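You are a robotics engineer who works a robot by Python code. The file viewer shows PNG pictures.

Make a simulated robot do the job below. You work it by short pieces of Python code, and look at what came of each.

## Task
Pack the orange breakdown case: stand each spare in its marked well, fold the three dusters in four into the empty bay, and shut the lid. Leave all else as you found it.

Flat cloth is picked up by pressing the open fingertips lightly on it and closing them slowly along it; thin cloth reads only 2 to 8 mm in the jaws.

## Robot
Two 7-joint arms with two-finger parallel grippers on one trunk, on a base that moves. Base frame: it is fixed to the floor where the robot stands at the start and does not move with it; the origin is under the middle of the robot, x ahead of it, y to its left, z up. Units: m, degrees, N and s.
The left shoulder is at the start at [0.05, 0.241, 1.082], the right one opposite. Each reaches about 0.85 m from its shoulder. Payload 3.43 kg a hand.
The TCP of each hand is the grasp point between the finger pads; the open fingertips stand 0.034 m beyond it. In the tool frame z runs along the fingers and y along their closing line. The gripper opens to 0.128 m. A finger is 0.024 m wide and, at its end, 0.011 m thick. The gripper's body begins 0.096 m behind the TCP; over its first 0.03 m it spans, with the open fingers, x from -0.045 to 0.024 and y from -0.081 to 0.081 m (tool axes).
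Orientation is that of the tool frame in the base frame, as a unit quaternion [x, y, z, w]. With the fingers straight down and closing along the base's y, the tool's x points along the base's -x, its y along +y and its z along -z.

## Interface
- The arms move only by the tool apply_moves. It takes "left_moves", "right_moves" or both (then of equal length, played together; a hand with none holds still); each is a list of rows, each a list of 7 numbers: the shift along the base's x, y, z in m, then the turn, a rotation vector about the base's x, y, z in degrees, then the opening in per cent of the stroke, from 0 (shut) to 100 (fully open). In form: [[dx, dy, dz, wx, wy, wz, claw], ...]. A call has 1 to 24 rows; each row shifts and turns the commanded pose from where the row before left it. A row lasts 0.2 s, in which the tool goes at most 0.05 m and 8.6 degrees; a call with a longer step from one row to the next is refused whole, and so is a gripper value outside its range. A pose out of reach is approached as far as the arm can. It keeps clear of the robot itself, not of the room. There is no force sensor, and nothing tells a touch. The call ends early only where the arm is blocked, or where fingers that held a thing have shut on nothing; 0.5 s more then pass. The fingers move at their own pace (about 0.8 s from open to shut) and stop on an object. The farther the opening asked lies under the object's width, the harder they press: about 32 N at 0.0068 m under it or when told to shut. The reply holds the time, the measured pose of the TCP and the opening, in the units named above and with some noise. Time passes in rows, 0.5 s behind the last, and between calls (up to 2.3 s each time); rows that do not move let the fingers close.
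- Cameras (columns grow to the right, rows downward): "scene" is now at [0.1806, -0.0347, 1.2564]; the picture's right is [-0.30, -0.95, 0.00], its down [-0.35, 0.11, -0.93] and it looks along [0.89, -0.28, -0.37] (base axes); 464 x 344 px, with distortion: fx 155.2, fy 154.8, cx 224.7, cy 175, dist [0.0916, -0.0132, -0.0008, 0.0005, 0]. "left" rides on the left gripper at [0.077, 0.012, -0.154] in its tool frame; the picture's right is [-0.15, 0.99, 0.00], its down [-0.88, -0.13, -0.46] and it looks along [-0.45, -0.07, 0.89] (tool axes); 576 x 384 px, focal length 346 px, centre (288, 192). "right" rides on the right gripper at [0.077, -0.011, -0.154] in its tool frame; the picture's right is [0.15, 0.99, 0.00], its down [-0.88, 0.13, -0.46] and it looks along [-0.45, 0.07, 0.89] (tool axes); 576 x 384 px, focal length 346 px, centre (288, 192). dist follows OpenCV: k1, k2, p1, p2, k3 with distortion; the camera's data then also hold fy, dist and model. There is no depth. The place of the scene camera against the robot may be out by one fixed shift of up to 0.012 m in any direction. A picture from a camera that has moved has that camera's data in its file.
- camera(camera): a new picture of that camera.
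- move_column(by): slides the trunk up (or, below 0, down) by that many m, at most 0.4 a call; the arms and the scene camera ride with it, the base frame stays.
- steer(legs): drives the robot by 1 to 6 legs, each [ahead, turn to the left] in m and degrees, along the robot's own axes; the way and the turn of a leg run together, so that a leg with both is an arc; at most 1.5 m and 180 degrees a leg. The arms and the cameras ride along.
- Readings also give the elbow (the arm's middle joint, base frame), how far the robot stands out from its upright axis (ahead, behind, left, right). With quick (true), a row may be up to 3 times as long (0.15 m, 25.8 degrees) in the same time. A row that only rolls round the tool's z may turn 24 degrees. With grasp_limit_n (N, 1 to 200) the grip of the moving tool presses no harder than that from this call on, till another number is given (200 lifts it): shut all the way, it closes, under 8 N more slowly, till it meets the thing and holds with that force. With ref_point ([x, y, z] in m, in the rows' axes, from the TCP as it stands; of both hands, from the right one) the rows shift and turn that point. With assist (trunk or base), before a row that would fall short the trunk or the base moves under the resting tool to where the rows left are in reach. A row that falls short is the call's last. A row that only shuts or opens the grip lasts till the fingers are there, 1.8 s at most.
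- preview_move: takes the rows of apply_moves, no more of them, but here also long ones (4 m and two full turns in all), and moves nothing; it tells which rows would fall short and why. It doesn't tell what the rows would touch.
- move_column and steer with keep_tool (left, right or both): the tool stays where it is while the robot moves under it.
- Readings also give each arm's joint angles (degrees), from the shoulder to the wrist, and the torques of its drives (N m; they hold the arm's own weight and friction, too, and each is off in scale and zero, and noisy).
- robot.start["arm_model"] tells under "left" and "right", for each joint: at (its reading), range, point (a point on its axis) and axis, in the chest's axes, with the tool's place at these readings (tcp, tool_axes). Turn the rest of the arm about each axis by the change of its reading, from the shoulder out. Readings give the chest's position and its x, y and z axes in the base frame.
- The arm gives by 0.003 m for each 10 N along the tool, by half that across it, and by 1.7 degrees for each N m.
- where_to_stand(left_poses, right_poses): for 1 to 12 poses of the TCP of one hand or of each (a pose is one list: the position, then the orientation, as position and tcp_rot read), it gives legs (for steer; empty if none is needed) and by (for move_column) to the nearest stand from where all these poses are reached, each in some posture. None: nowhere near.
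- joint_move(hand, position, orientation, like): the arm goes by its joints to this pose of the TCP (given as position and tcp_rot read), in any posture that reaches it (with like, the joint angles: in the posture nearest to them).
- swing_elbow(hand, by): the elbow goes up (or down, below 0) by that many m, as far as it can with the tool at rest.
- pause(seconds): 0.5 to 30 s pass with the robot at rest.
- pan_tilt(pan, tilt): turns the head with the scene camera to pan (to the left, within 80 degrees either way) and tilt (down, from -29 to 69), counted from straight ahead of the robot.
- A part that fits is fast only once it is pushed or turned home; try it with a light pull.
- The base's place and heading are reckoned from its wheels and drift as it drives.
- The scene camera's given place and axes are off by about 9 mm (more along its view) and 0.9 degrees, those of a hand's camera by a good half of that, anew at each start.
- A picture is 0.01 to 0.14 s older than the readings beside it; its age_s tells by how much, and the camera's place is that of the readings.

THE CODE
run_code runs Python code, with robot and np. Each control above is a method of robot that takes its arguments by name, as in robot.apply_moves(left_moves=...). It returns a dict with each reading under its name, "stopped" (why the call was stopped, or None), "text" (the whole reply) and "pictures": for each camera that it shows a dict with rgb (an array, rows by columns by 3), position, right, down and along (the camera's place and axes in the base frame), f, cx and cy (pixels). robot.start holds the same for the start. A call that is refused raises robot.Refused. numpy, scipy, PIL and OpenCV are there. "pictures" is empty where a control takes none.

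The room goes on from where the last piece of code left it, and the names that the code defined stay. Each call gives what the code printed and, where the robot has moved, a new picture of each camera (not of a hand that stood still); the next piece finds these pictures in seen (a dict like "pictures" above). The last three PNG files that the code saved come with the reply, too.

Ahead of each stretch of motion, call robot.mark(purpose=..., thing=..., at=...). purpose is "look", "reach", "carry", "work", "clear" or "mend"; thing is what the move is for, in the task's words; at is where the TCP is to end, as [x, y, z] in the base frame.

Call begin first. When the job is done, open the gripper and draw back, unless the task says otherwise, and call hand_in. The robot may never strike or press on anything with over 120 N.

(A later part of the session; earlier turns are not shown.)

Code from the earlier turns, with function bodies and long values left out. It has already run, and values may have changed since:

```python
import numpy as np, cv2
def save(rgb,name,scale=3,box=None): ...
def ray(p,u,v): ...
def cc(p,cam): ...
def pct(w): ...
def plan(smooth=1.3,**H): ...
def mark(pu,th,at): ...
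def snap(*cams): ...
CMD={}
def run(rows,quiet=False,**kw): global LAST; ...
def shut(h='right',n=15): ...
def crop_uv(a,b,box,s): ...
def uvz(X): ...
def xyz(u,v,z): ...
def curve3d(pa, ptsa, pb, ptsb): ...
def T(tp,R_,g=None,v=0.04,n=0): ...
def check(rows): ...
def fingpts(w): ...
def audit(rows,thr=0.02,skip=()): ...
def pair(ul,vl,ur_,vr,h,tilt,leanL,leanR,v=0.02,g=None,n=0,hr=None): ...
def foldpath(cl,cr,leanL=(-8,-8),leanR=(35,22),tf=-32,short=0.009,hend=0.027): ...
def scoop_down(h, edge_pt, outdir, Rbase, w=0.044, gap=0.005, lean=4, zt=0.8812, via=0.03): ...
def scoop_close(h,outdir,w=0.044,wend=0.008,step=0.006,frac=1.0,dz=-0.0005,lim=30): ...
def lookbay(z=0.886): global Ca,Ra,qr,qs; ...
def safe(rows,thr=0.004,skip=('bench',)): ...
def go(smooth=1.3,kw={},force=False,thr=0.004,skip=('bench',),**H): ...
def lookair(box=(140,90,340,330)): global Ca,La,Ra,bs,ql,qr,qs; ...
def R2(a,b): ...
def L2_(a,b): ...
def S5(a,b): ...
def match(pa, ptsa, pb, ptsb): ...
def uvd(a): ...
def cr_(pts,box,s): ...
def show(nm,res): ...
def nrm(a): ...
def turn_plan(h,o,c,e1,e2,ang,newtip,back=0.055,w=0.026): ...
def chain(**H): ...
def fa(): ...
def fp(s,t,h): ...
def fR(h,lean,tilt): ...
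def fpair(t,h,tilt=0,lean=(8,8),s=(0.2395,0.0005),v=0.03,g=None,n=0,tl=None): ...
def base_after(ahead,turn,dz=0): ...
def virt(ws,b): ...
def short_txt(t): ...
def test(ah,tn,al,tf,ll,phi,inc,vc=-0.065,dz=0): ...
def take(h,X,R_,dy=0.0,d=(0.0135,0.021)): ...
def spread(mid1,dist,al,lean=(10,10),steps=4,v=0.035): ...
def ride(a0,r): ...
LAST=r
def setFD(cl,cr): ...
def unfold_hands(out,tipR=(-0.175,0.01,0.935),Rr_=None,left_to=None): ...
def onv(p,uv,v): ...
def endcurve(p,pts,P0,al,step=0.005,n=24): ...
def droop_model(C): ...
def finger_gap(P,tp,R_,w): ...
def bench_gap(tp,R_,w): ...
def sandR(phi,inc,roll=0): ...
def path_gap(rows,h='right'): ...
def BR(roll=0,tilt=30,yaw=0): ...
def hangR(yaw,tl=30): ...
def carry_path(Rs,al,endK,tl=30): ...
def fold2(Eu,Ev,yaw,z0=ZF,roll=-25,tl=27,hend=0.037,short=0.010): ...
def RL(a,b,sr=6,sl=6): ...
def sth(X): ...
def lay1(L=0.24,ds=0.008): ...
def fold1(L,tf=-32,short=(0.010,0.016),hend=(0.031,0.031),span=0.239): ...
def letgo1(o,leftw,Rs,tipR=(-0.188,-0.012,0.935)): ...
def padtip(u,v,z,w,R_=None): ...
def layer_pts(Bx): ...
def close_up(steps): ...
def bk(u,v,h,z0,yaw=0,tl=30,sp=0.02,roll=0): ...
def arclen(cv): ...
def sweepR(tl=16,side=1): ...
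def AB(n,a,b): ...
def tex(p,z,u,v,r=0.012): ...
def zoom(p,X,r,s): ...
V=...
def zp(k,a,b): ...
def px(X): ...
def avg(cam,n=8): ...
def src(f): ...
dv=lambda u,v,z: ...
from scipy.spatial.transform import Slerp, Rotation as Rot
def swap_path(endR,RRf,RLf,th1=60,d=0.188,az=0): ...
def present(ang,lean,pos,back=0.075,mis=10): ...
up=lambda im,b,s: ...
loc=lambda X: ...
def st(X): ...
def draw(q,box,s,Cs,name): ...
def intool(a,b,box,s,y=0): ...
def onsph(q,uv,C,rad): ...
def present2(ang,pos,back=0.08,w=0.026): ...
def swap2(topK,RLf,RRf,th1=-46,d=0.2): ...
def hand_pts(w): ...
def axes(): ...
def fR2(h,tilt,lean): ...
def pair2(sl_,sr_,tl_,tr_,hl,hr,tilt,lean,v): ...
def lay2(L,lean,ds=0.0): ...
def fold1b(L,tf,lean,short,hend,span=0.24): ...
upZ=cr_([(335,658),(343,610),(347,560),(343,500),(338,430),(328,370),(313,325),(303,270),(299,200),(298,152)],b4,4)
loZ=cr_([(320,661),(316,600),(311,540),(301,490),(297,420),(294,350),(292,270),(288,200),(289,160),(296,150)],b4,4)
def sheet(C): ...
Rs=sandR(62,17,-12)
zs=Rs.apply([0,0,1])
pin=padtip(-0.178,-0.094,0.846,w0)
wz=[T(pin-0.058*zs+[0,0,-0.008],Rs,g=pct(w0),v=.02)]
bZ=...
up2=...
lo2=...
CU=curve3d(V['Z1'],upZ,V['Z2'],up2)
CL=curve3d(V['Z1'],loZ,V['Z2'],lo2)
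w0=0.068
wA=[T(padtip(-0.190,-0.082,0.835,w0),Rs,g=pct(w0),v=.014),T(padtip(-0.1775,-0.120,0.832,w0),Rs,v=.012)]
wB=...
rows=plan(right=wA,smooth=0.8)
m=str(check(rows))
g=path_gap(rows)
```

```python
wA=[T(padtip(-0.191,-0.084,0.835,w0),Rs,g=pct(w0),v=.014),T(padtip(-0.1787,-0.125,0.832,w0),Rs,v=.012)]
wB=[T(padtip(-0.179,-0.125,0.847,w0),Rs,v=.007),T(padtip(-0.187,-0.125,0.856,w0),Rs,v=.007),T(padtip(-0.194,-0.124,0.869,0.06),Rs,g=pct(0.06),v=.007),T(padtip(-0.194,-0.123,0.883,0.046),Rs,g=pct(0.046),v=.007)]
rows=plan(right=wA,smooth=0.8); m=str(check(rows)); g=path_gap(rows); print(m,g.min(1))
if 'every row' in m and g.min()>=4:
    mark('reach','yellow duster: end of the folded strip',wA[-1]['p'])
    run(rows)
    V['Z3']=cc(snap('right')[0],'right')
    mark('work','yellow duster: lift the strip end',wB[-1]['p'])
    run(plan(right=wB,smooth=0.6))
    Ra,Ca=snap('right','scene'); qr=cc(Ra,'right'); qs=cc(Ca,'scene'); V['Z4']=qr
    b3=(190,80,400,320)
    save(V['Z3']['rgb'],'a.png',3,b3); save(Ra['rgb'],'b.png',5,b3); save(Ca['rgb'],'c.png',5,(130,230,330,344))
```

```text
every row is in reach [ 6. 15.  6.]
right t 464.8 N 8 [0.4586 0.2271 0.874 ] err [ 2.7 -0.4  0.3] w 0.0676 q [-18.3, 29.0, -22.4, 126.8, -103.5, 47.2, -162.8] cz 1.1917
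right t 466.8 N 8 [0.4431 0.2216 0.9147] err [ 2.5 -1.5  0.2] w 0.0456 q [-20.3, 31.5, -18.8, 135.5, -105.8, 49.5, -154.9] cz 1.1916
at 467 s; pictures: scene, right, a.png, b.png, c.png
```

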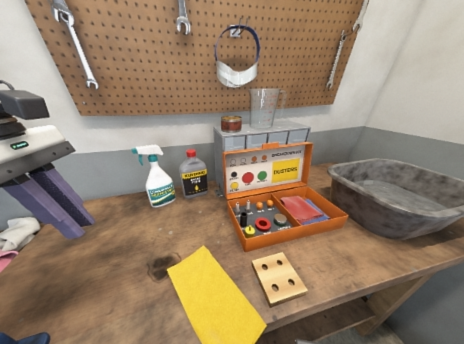

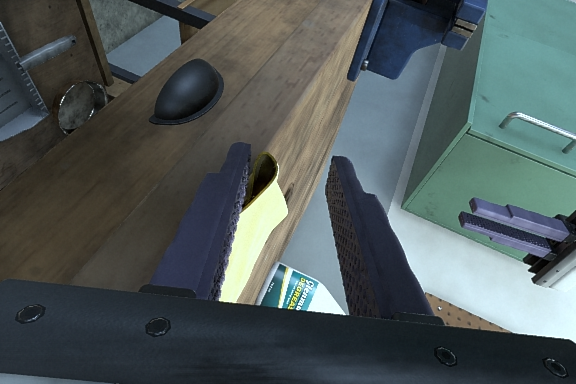

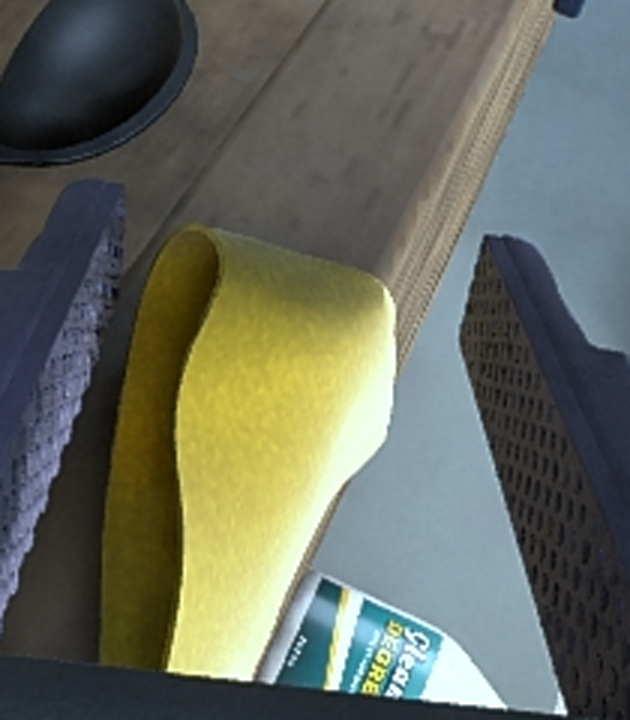

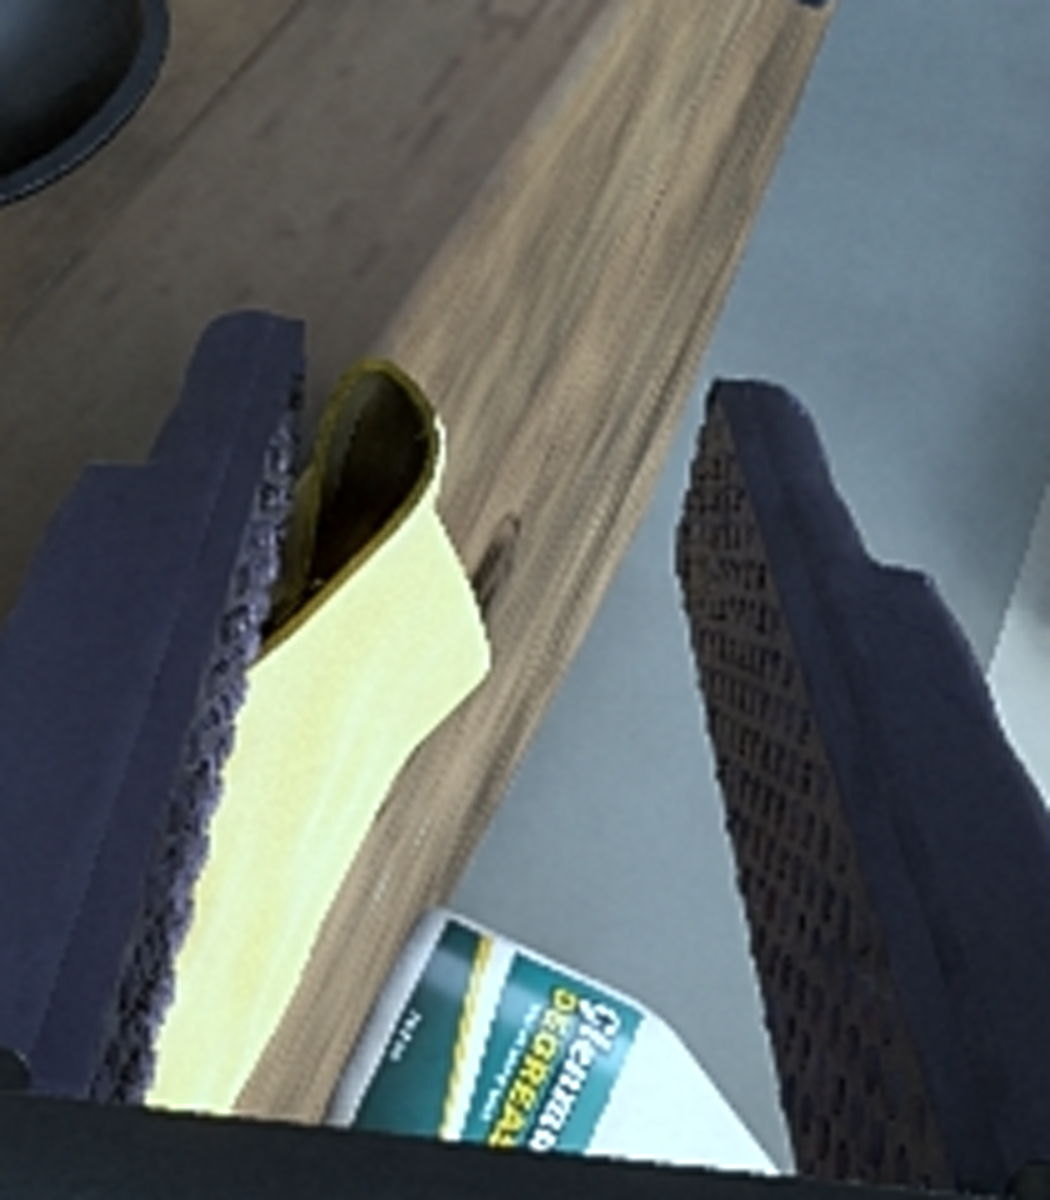

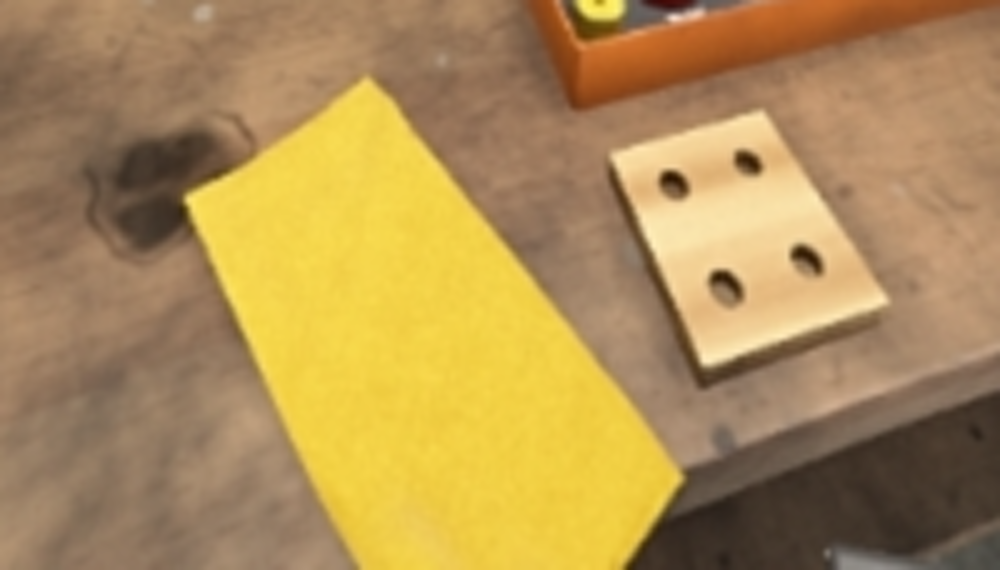

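```python
E0=xyz(-0.162,-0.017,0.885); es,et=axes()
def on_end(q,px_,box,s):
    o_,d_=ray(q,*crop_uv(*px_,box,s)); t=((E0-o_)@es)/(d_@es); return np.round(uvz(o_+t*d_),4)
print([on_end(qr,p_,b3,5) for p_ in ((375,362),(438,440),(350,570),(255,660),(320,450),(305,590))])
wD=[T(padtip(-0.179,-0.121,0.885,0.04),Rs,g=pct(0.04),v=.006)]
rows=plan(right=wD,smooth=0.5); m=str(check(rows)); g=path_gap(rows); print(m,g[0])
if 'every row' in m and g[0].min()>=4:
    mark('reach','yellow duster: under the strip end',wD[-1]['p'])
    run(rows)
    Ra,Ca=snap('right','scene'); qr=cc(Ra,'right'); qs=cc(Ca,'scene'); V['Z5']=qr
    save(Ra['rgb'],'b.png',5,b3); save(Ca['rgb'],'c.png',5,(130,230,330,344))
```

```text
[array([-0.2112, -0.1175,  0.8938]), array([-0.209 , -0.113 ,  0.9036]), array([-0.2018, -0.0983,  0.9014]), array([-0.1963, -0.087 ,  0.8967]), array([-0.2063, -0.1075,  0.8928]), array([-0.2001, -0.0949,  0.8981])]
every row is in reach [19. 14. 10.  7.]
right t 468.0 N 4 [0.458  0.2176 0.9139] err [ 2.6 -1.   0.3] w 0.0397 q [-16.9, 30.8, -19.3, 133.3, -105.1, 50.4, -154.2] cz 1.1916
at 468 s; pictures: scene, right, b.png, c.png
```

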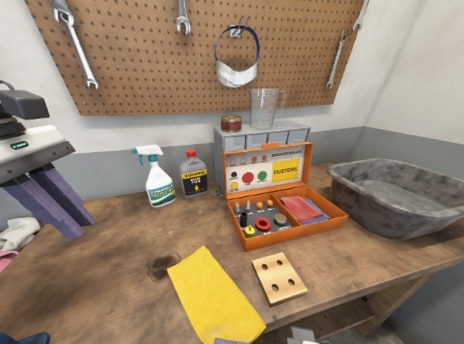

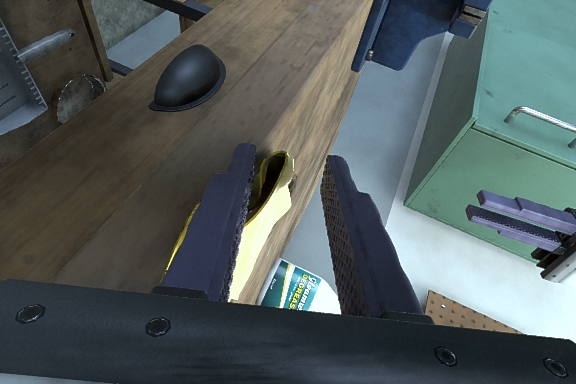

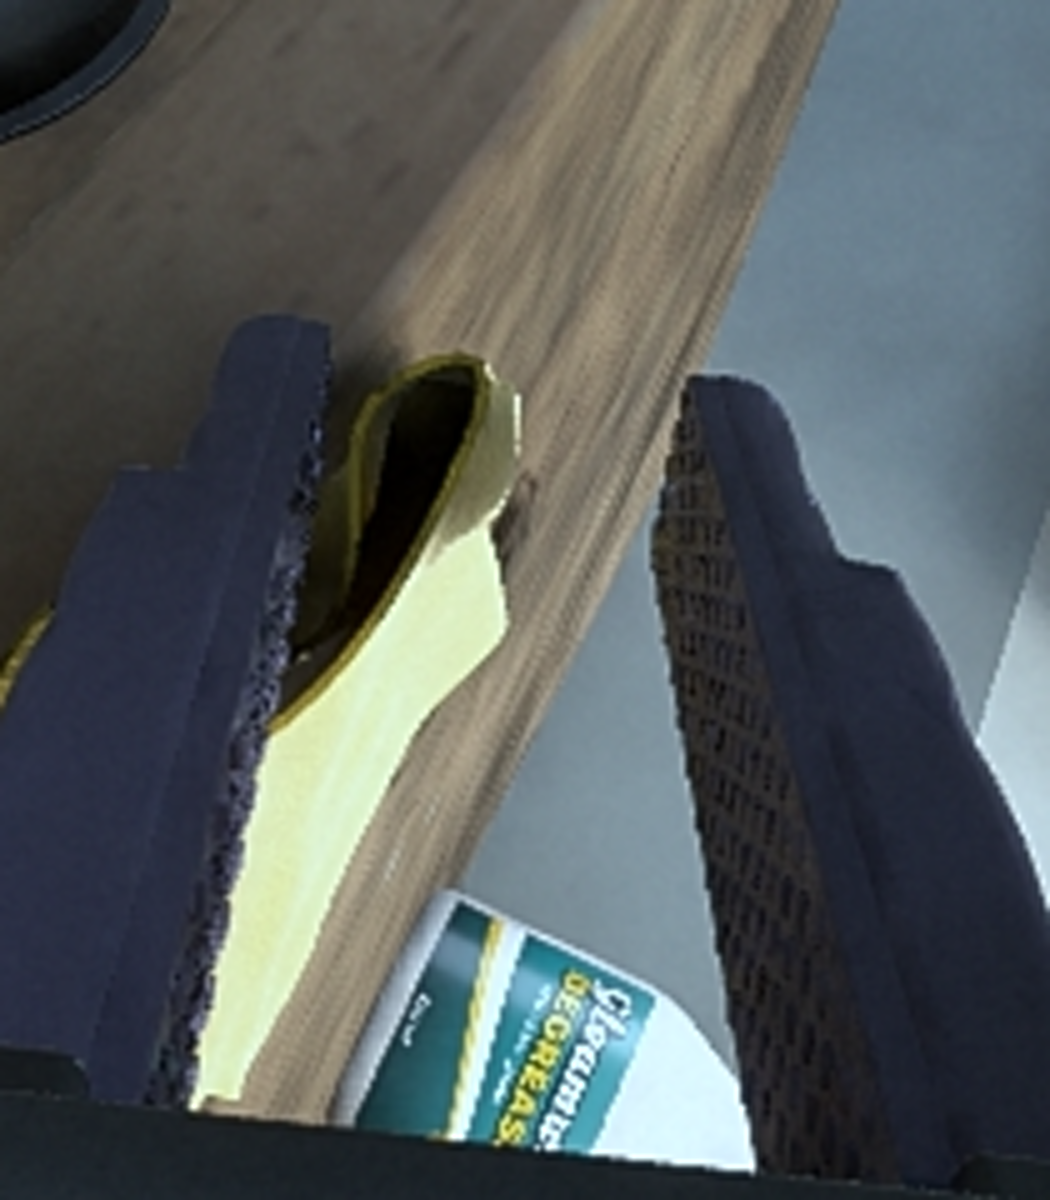

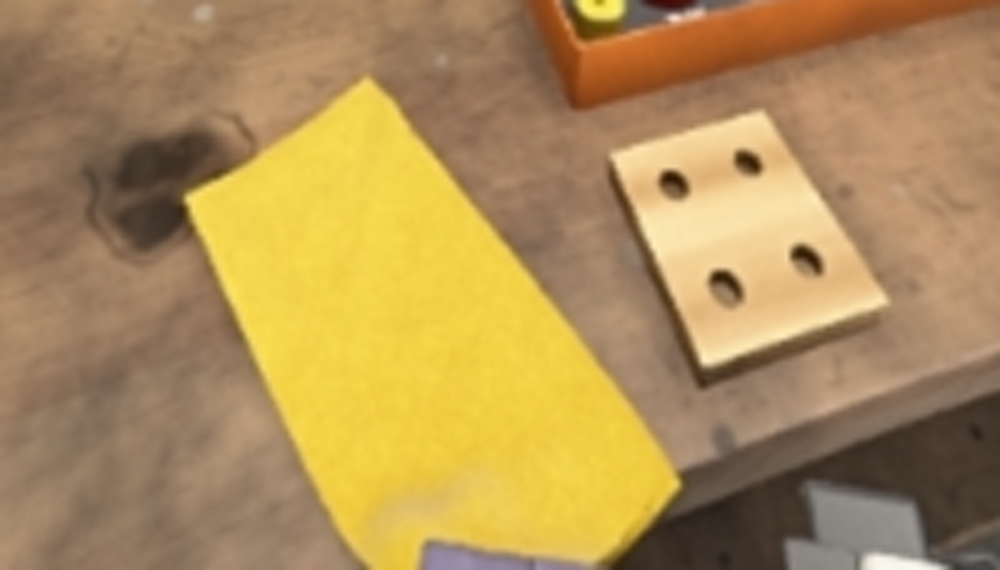

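```python
Rold=Rs; Rs=sandR(71,21,-10); sl=Slerp([0,1],Rot.concatenate([Rold,Rs])); w0=0.062
wE=[T(padtip(-0.190,-0.118,0.872,0.046,sl(0.2)),sl(0.2),g=pct(0.046),v=.009),T(padtip(-0.193,-0.104,0.848,w0,sl(0.6)),sl(0.6),g=pct(w0),v=.012),T(padtip(-0.190,-0.074,0.838,w0),Rs,v=.014)]
rows=plan(right=wE,smooth=0.7); m=str(check(rows)); g=path_gap(rows); print(m); print(g)
if 'every row' in m and g[0].min()>=4:
    mark('mend','yellow duster: go under the middle of the strip end',wE[-1]['p'])
    run(rows)
    Ra,Ca=snap('right','scene'); qr=cc(Ra,'right'); qs=cc(Ca,'scene'); V['Z6']=qr
    b6=(210,60,380,310)
    draw(qr,b6,5,[([c[0] for c in CL],(255,0,0)),([c[0] for c in CU],(0,0,255))],'b.png'); save(Ca['rgb'],'c.png',5,(130,230,330,344))
```

```text
every row is in reach
[[10. 16. 19. 20. 19. 18. 17.]
 [40. 36. 37. 29. 24. 20. 18.]
 [-5. -5. -3.  5.  7. 14. 19.]]
right t 469.8 N 7 [0.4472 0.1744 0.8797] err [ 2.6 -1.8  1. ] w 0.0615 q [-12.6, 37.7, -16.2, 124.2, -89.3, 58.1, -165.3] cz 1.1916
at 470 s; pictures: scene, right, b.png, c.png
```

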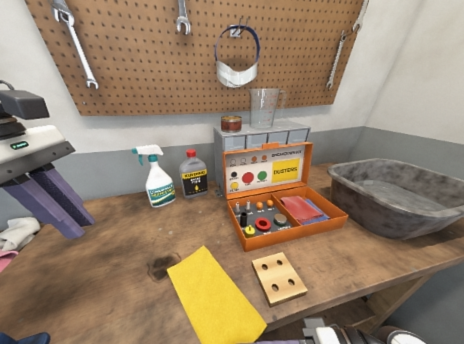

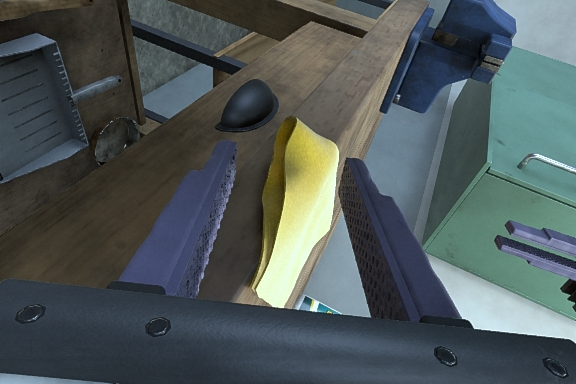

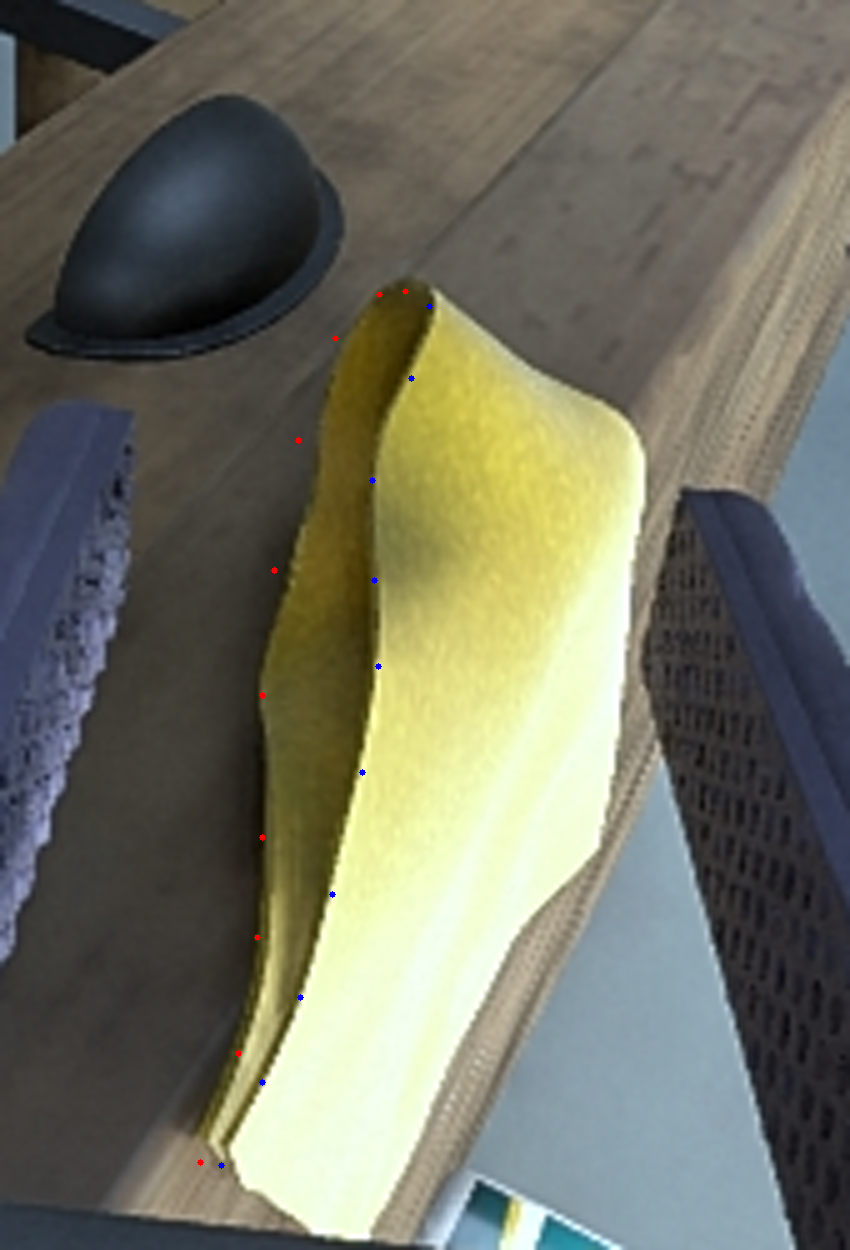

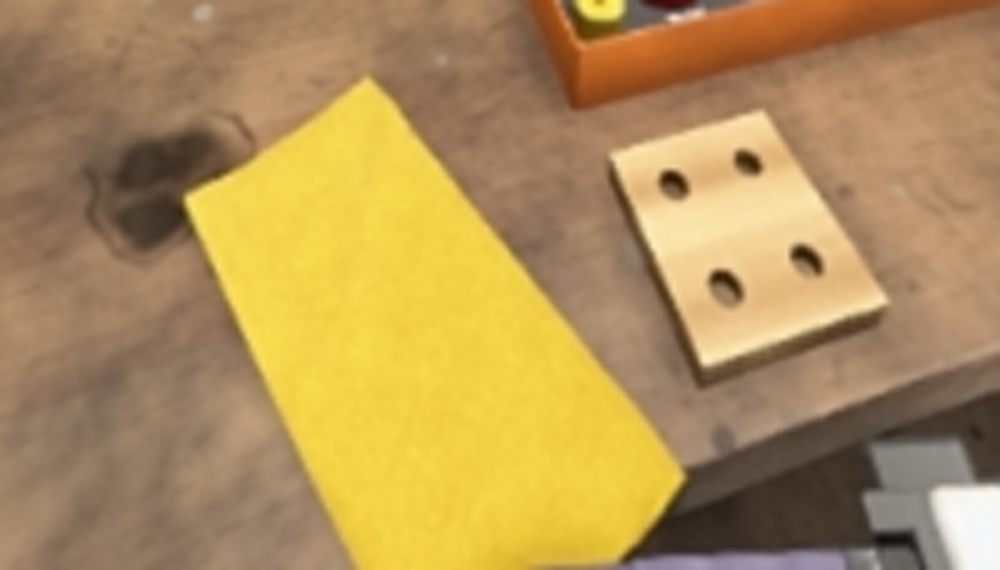

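```python
wA=[T(padtip(-0.1775,-0.093,0.841,w0),Rs,v=.008)]
wB=[T(padtip(-0.178,-0.093,0.856,w0),Rs,v=.006),T(padtip(-0.185,-0.094,0.863,w0),Rs,v=.006),T(padtip(-0.190,-0.095,0.873,0.054),Rs,g=pct(0.054),v=.006),T(padtip(-0.190,-0.095,0.881,0.046),Rs,g=pct(0.046),v=.006)]
rows=plan(right=wA,smooth=0.6); m=str(check(rows)); g=path_gap(rows); print(m); print(g)
g2=path_gap(plan(right=wA+wB,smooth=0.5)); print(g2); m2=str(chain(right=wA+wB)); print(m2)
if 'every row' in m and 'every row' in m2 and g.min()>=4 and g2[0].min()>=4:
    mark('reach','yellow duster: middle of the strip end',wA[-1]['p'])
    run(rows)
    V['Z7']=cc(snap('right')[0],'right')
    mark('work','yellow duster: lift the strip end',wB[-1]['p'])
    run(plan(right=wB,smooth=0.5))
    Ra,Ca=snap('right','scene'); qr=cc(Ra,'right'); qs=cc(Ca,'scene'); V['Z8']=qr
    b3=(180,70,390,315)
    save(V['Z7']['rgb'],'a.png',3,b3); save(Ra['rgb'],'b.png',5,b3); save(Ca['rgb'],'c.png',5,(130,230,330,344))
```

```text
every row is in reach
[[14. 11.  7.  4.]
 [17. 16. 16. 16.]
 [16. 13. 10.  8.]]
[[14. 10.  5.  5.  5.  6. 10. 13. 17. 17.]
 [17. 16. 16. 20. 26. 31. 36. 41. 43. 43.]
 [15. 12.  9.  4. -1. -5. -3. -3. -4. -2.]]
every row is in reach
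right t 470.9 N 4 [0.4616 0.1928 0.8817] err [ 2.7 -1.1  0. ] w 0.0615 q [-8.9, 35.0, -20.1, 123.8, -93.6, 57.6, -161.6] cz 1.1916
right t 472.8 N 7 [0.4494 0.1929 0.9148] err [ 2.7 -1.1  0.5] w 0.0456 q [-9.8, 36.9, -17.2, 130.6, -94.4, 59.1, -155.1] cz 1.191
at 473 s; pictures: scene, right, a.png, b.png, c.png
```

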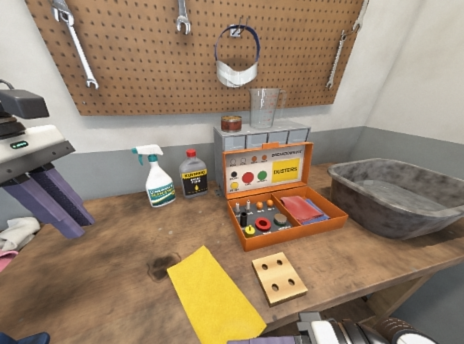

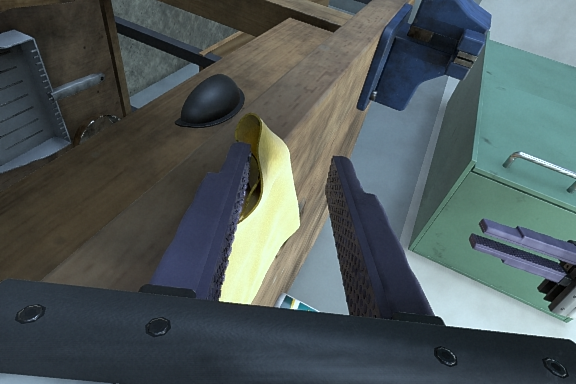

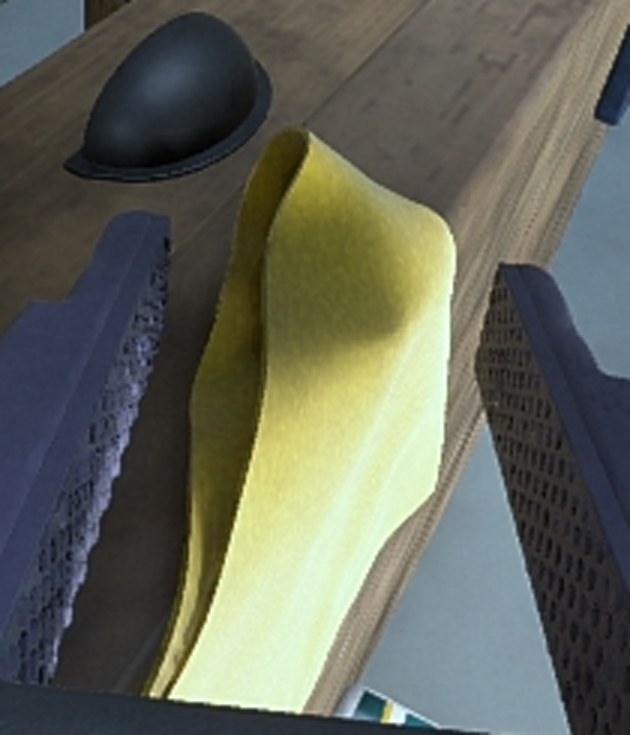

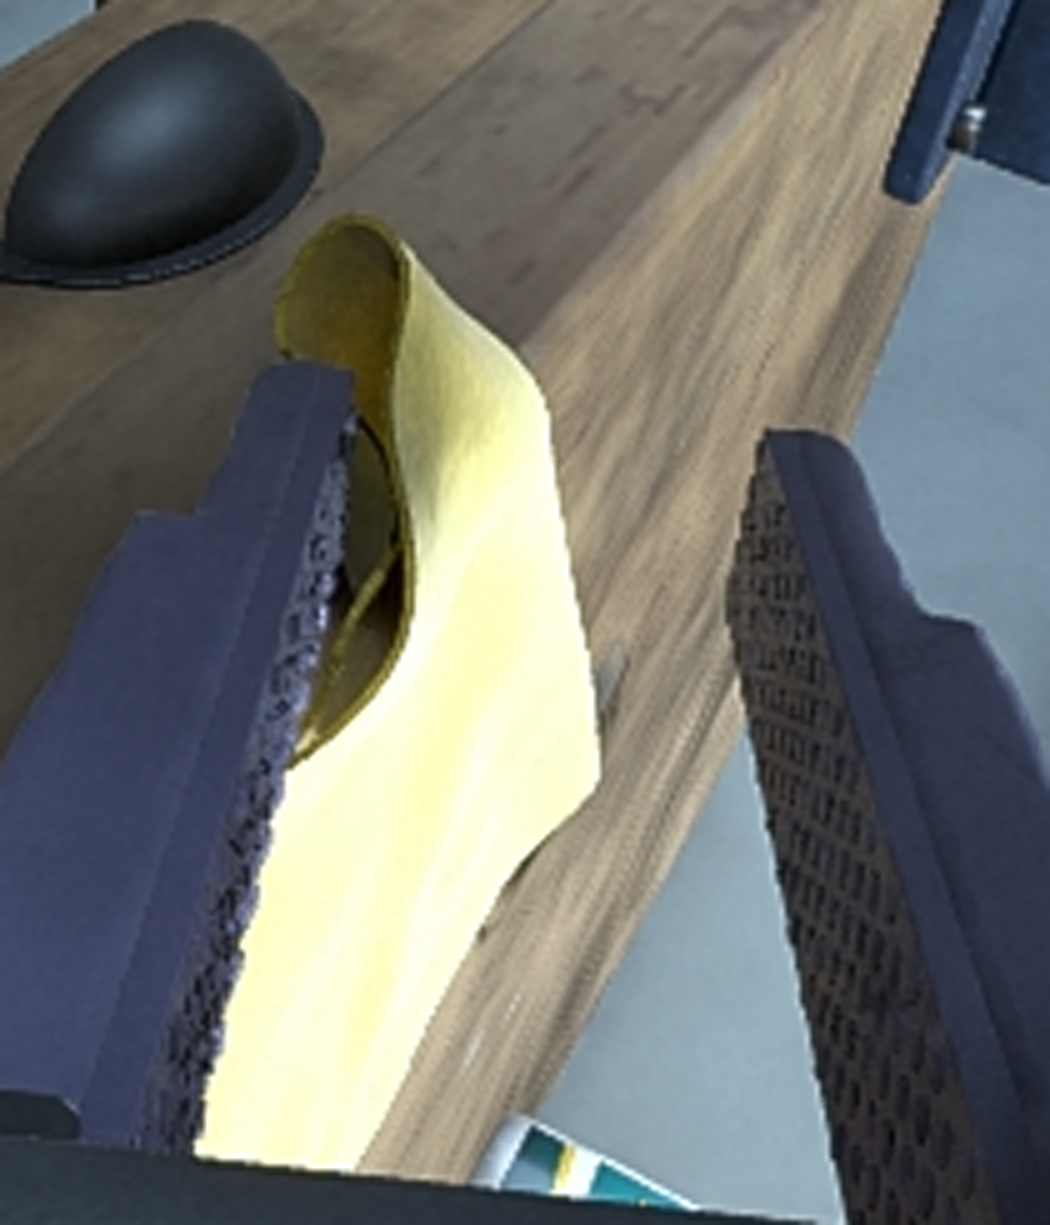

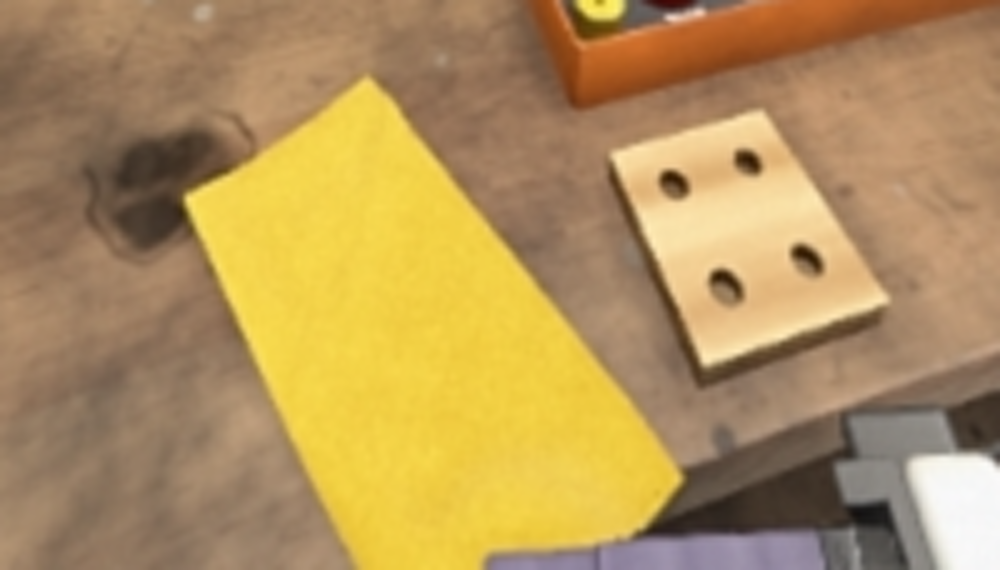

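```python
A_,pR=avg('right',10); qr=cc(pR,'right'); qr['rgb']=np.clip(255*(A_/255.)**0.55,0,255).astype(np.uint8)
p=np.array(LAST['right_position']); R_=Rot.from_quat(LAST['right_tcp_rot']); w=LAST['right_grip_width']
pad=[p+R_.apply([x,-w/2,z]) for x in (-.011,.011) for z in np.arange(0.034,-0.03,-0.008)]
flat=[xyz(-0.162-0.44*t,-0.019-0.898*t,0.886) for t in np.arange(0,0.121,0.01)]
b8=(220,105,290,240)
draw(qr,b8,9,[(pad,(255,0,0)),(flat,(0,0,255))],'a.png')
print(np.round(uvz(qr['position']),3))
for px_ in ((360,425),(385,460),(398,540),(365,600),(335,660),(305,740),(412,600),(380,700),(395,400),(280,330),(350,215)):
    o_,d_=ray(qr,*crop_uv(*px_,b3,5)); print(px_,[np.round(uvz(o_+d_*((u-uvz(o_)[0])/uvd(d_)[0]))[1:],3).tolist() for u in (-0.165,-0.175,-0.185,-0.195)])
```

```text
[-0.323  0.044  0.949]
(360, 425) [[-0.125, 0.868], [-0.115, 0.873], [-0.104, 0.878], [-0.093, 0.883]]
(385, 460) [[-0.121, 0.874], [-0.11, 0.879], [-0.1, 0.884], [-0.09, 0.888]]
(398, 540) [[-0.108, 0.883], [-0.098, 0.888], [-0.089, 0.892], [-0.079, 0.896]]
(365, 600) [[-0.096, 0.885], [-0.087, 0.889], [-0.078, 0.893], [-0.069, 0.897]]
(335, 660) [[-0.085, 0.887], [-0.077, 0.891], [-0.069, 0.895], [-0.061, 0.899]]
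(305, 740) [[-0.072, 0.891], [-0.065, 0.895], [-0.057, 0.898], [-0.05, 0.902]]
(412, 600) [[-0.099, 0.89], [-0.09, 0.894], [-0.081, 0.898], [-0.072, 0.901]]
(380, 700) [[-0.082, 0.895], [-0.074, 0.899], [-0.066, 0.902], [-0.058, 0.905]]
(395, 400) [[-0.133, 0.869], [-0.122, 0.874], [-0.111, 0.879], [-0.099, 0.884]]
(280, 330) [[-0.137, 0.848], [-0.125, 0.854], [-0.114, 0.86], [-0.102, 0.867]]
(350, 215) [[-0.169, 0.841], [-0.156, 0.847], [-0.142, 0.854], [-0.129, 0.861]]
at 473 s; pictures: a.png
```

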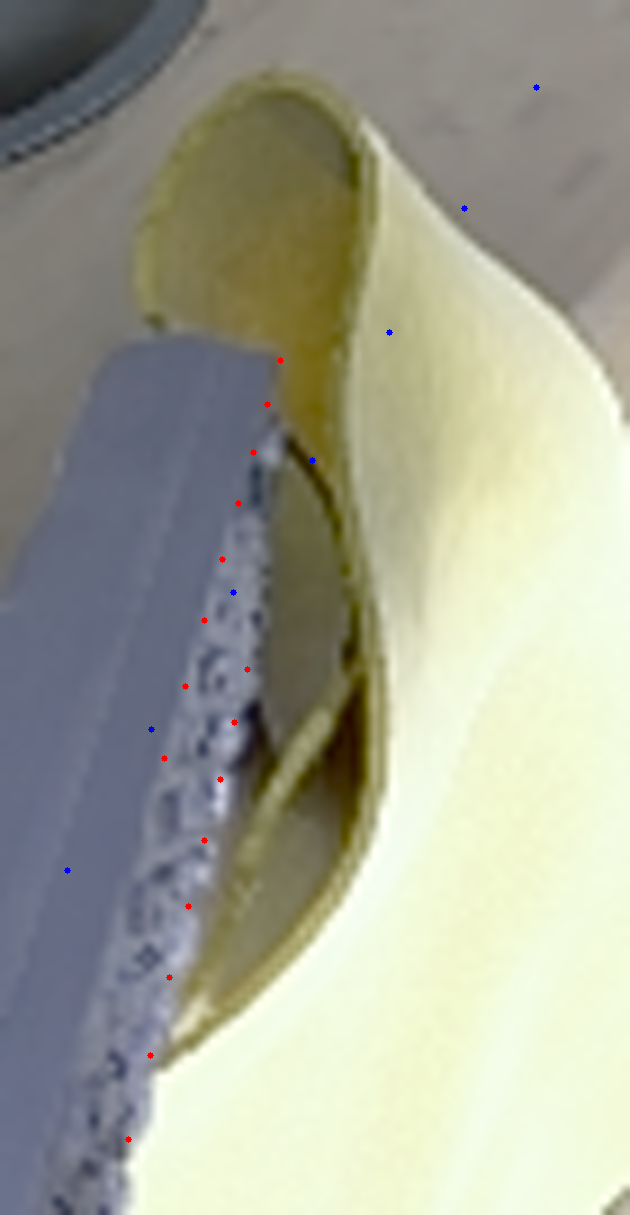

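```python
wD=[T(padtip(-0.1778,-0.0955,0.882,0.036),Rs,g=pct(0.036),v=.005)]
rows=plan(right=wD,smooth=0.5); m=str(check(rows)); g=path_gap(rows); print(m,g[0])
def edgeview(name='a.png',box=(225,95,335,260)):
    global qr
    A_,pR=avg('right',8); qr=cc(pR,'right'); qr['rgb']=np.clip(255*(A_/255.)**0.6,0,255).astype(np.uint8)
    p=np.array(LAST['right_position']); R_=Rot.from_quat(LAST['right_tcp_rot']); w=LAST['right_grip_width']
    pad=[p+R_.apply([x,-w/2,z]) for x in (-.011,.011) for z in np.arange(0.034,-0.03,-0.008)]
    draw(qr,box,8,[(pad,(255,0,0)),(flat,(0,0,255))],name)
if 'every row' in m and g[0].min()>=4:
    mark('reach','yellow duster: middle of the strip end',wD[-1]['p'])
    run(rows); edgeview(); save(snap('scene')[0]['rgb'],'c.png',5,(130,230,330,344))
```

```text
every row is in reach [15. 11.  7.  5.]
right t 473.9 N 4 [0.4613 0.1899 0.9111] err [ 2.3 -1.4  0.4] w 0.0357 q [-7.4, 36.1, -18.1, 128.1, -94.0, 59.7, -155.6] cz 1.191
at 474 s; pictures: scene, right, a.png, c.png
```

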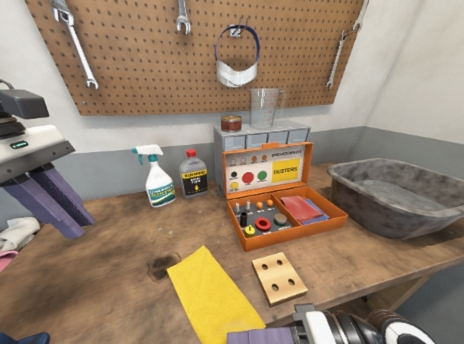

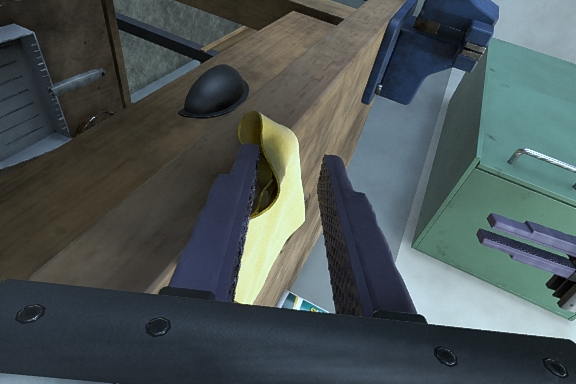

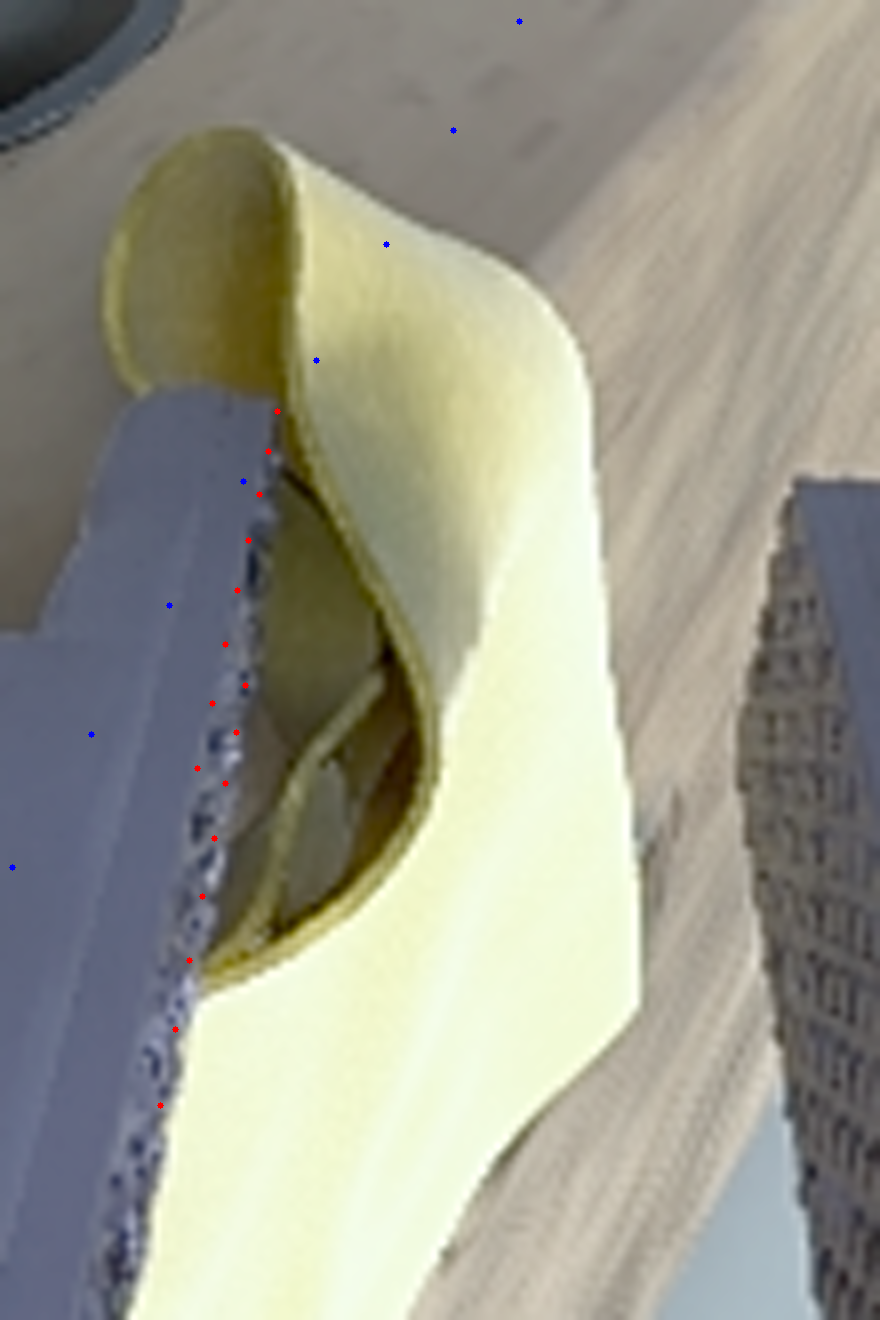

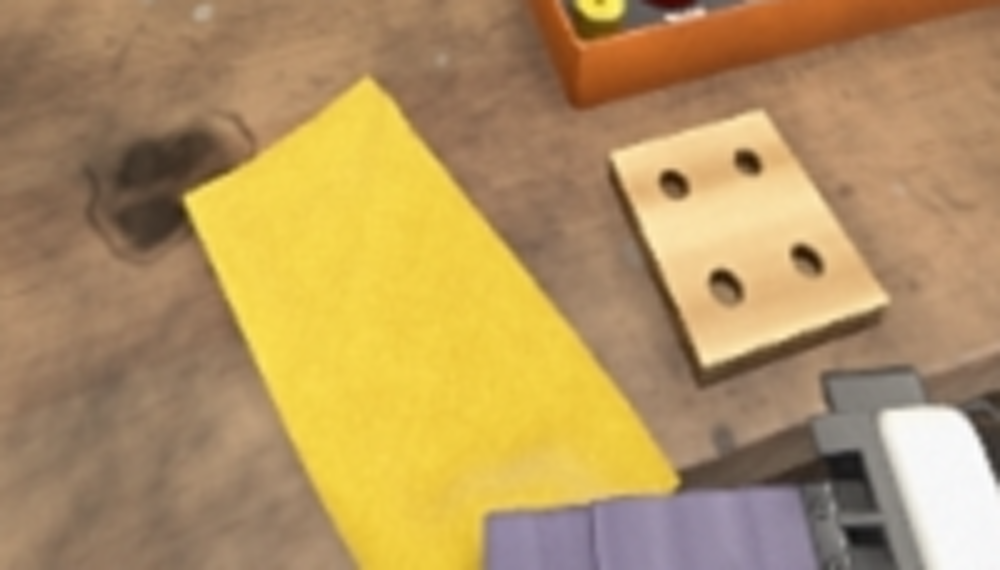

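```python
mark('reach','yellow duster: middle of the strip end',CMD['right'][0])
wF=[T(padtip(-0.180,-0.0955,0.881,0.026),Rs,g=pct(0.026),v=.005),T(padtip(-0.181,-0.0955,0.881,0.014),Rs,g=pct(0.014),v=.004)]
rows=plan(right=wF,smooth=0.5); g=path_gap(rows); print(g[0]); run(rows)
edgeview('a.png')
shut('right',30)
edgeview('b.png',(205,85,345,315)); save(snap('scene')[0]['rgb'],'c.png',5,(130,230,330,344))
```

```text
[6. 7. 8. 8.]
right t 475.0 N 4 [0.4585 0.1858 0.9   ] err [ 2.6 -1.5  0.4] w 0.0137 q [-8.8, 36.3, -17.7, 126.6, -92.7, 59.2, -158.7] cz 1.191
right t 475.8 N 1 [0.4585 0.1857 0.9   ] err [ 2.6 -1.6  0.4] w 0.0027 q [-8.8, 36.3, -17.7, 126.6, -92.7, 59.2, -158.7] cz 1.191
at 476 s; pictures: scene, right, a.png, b.png, c.png
```

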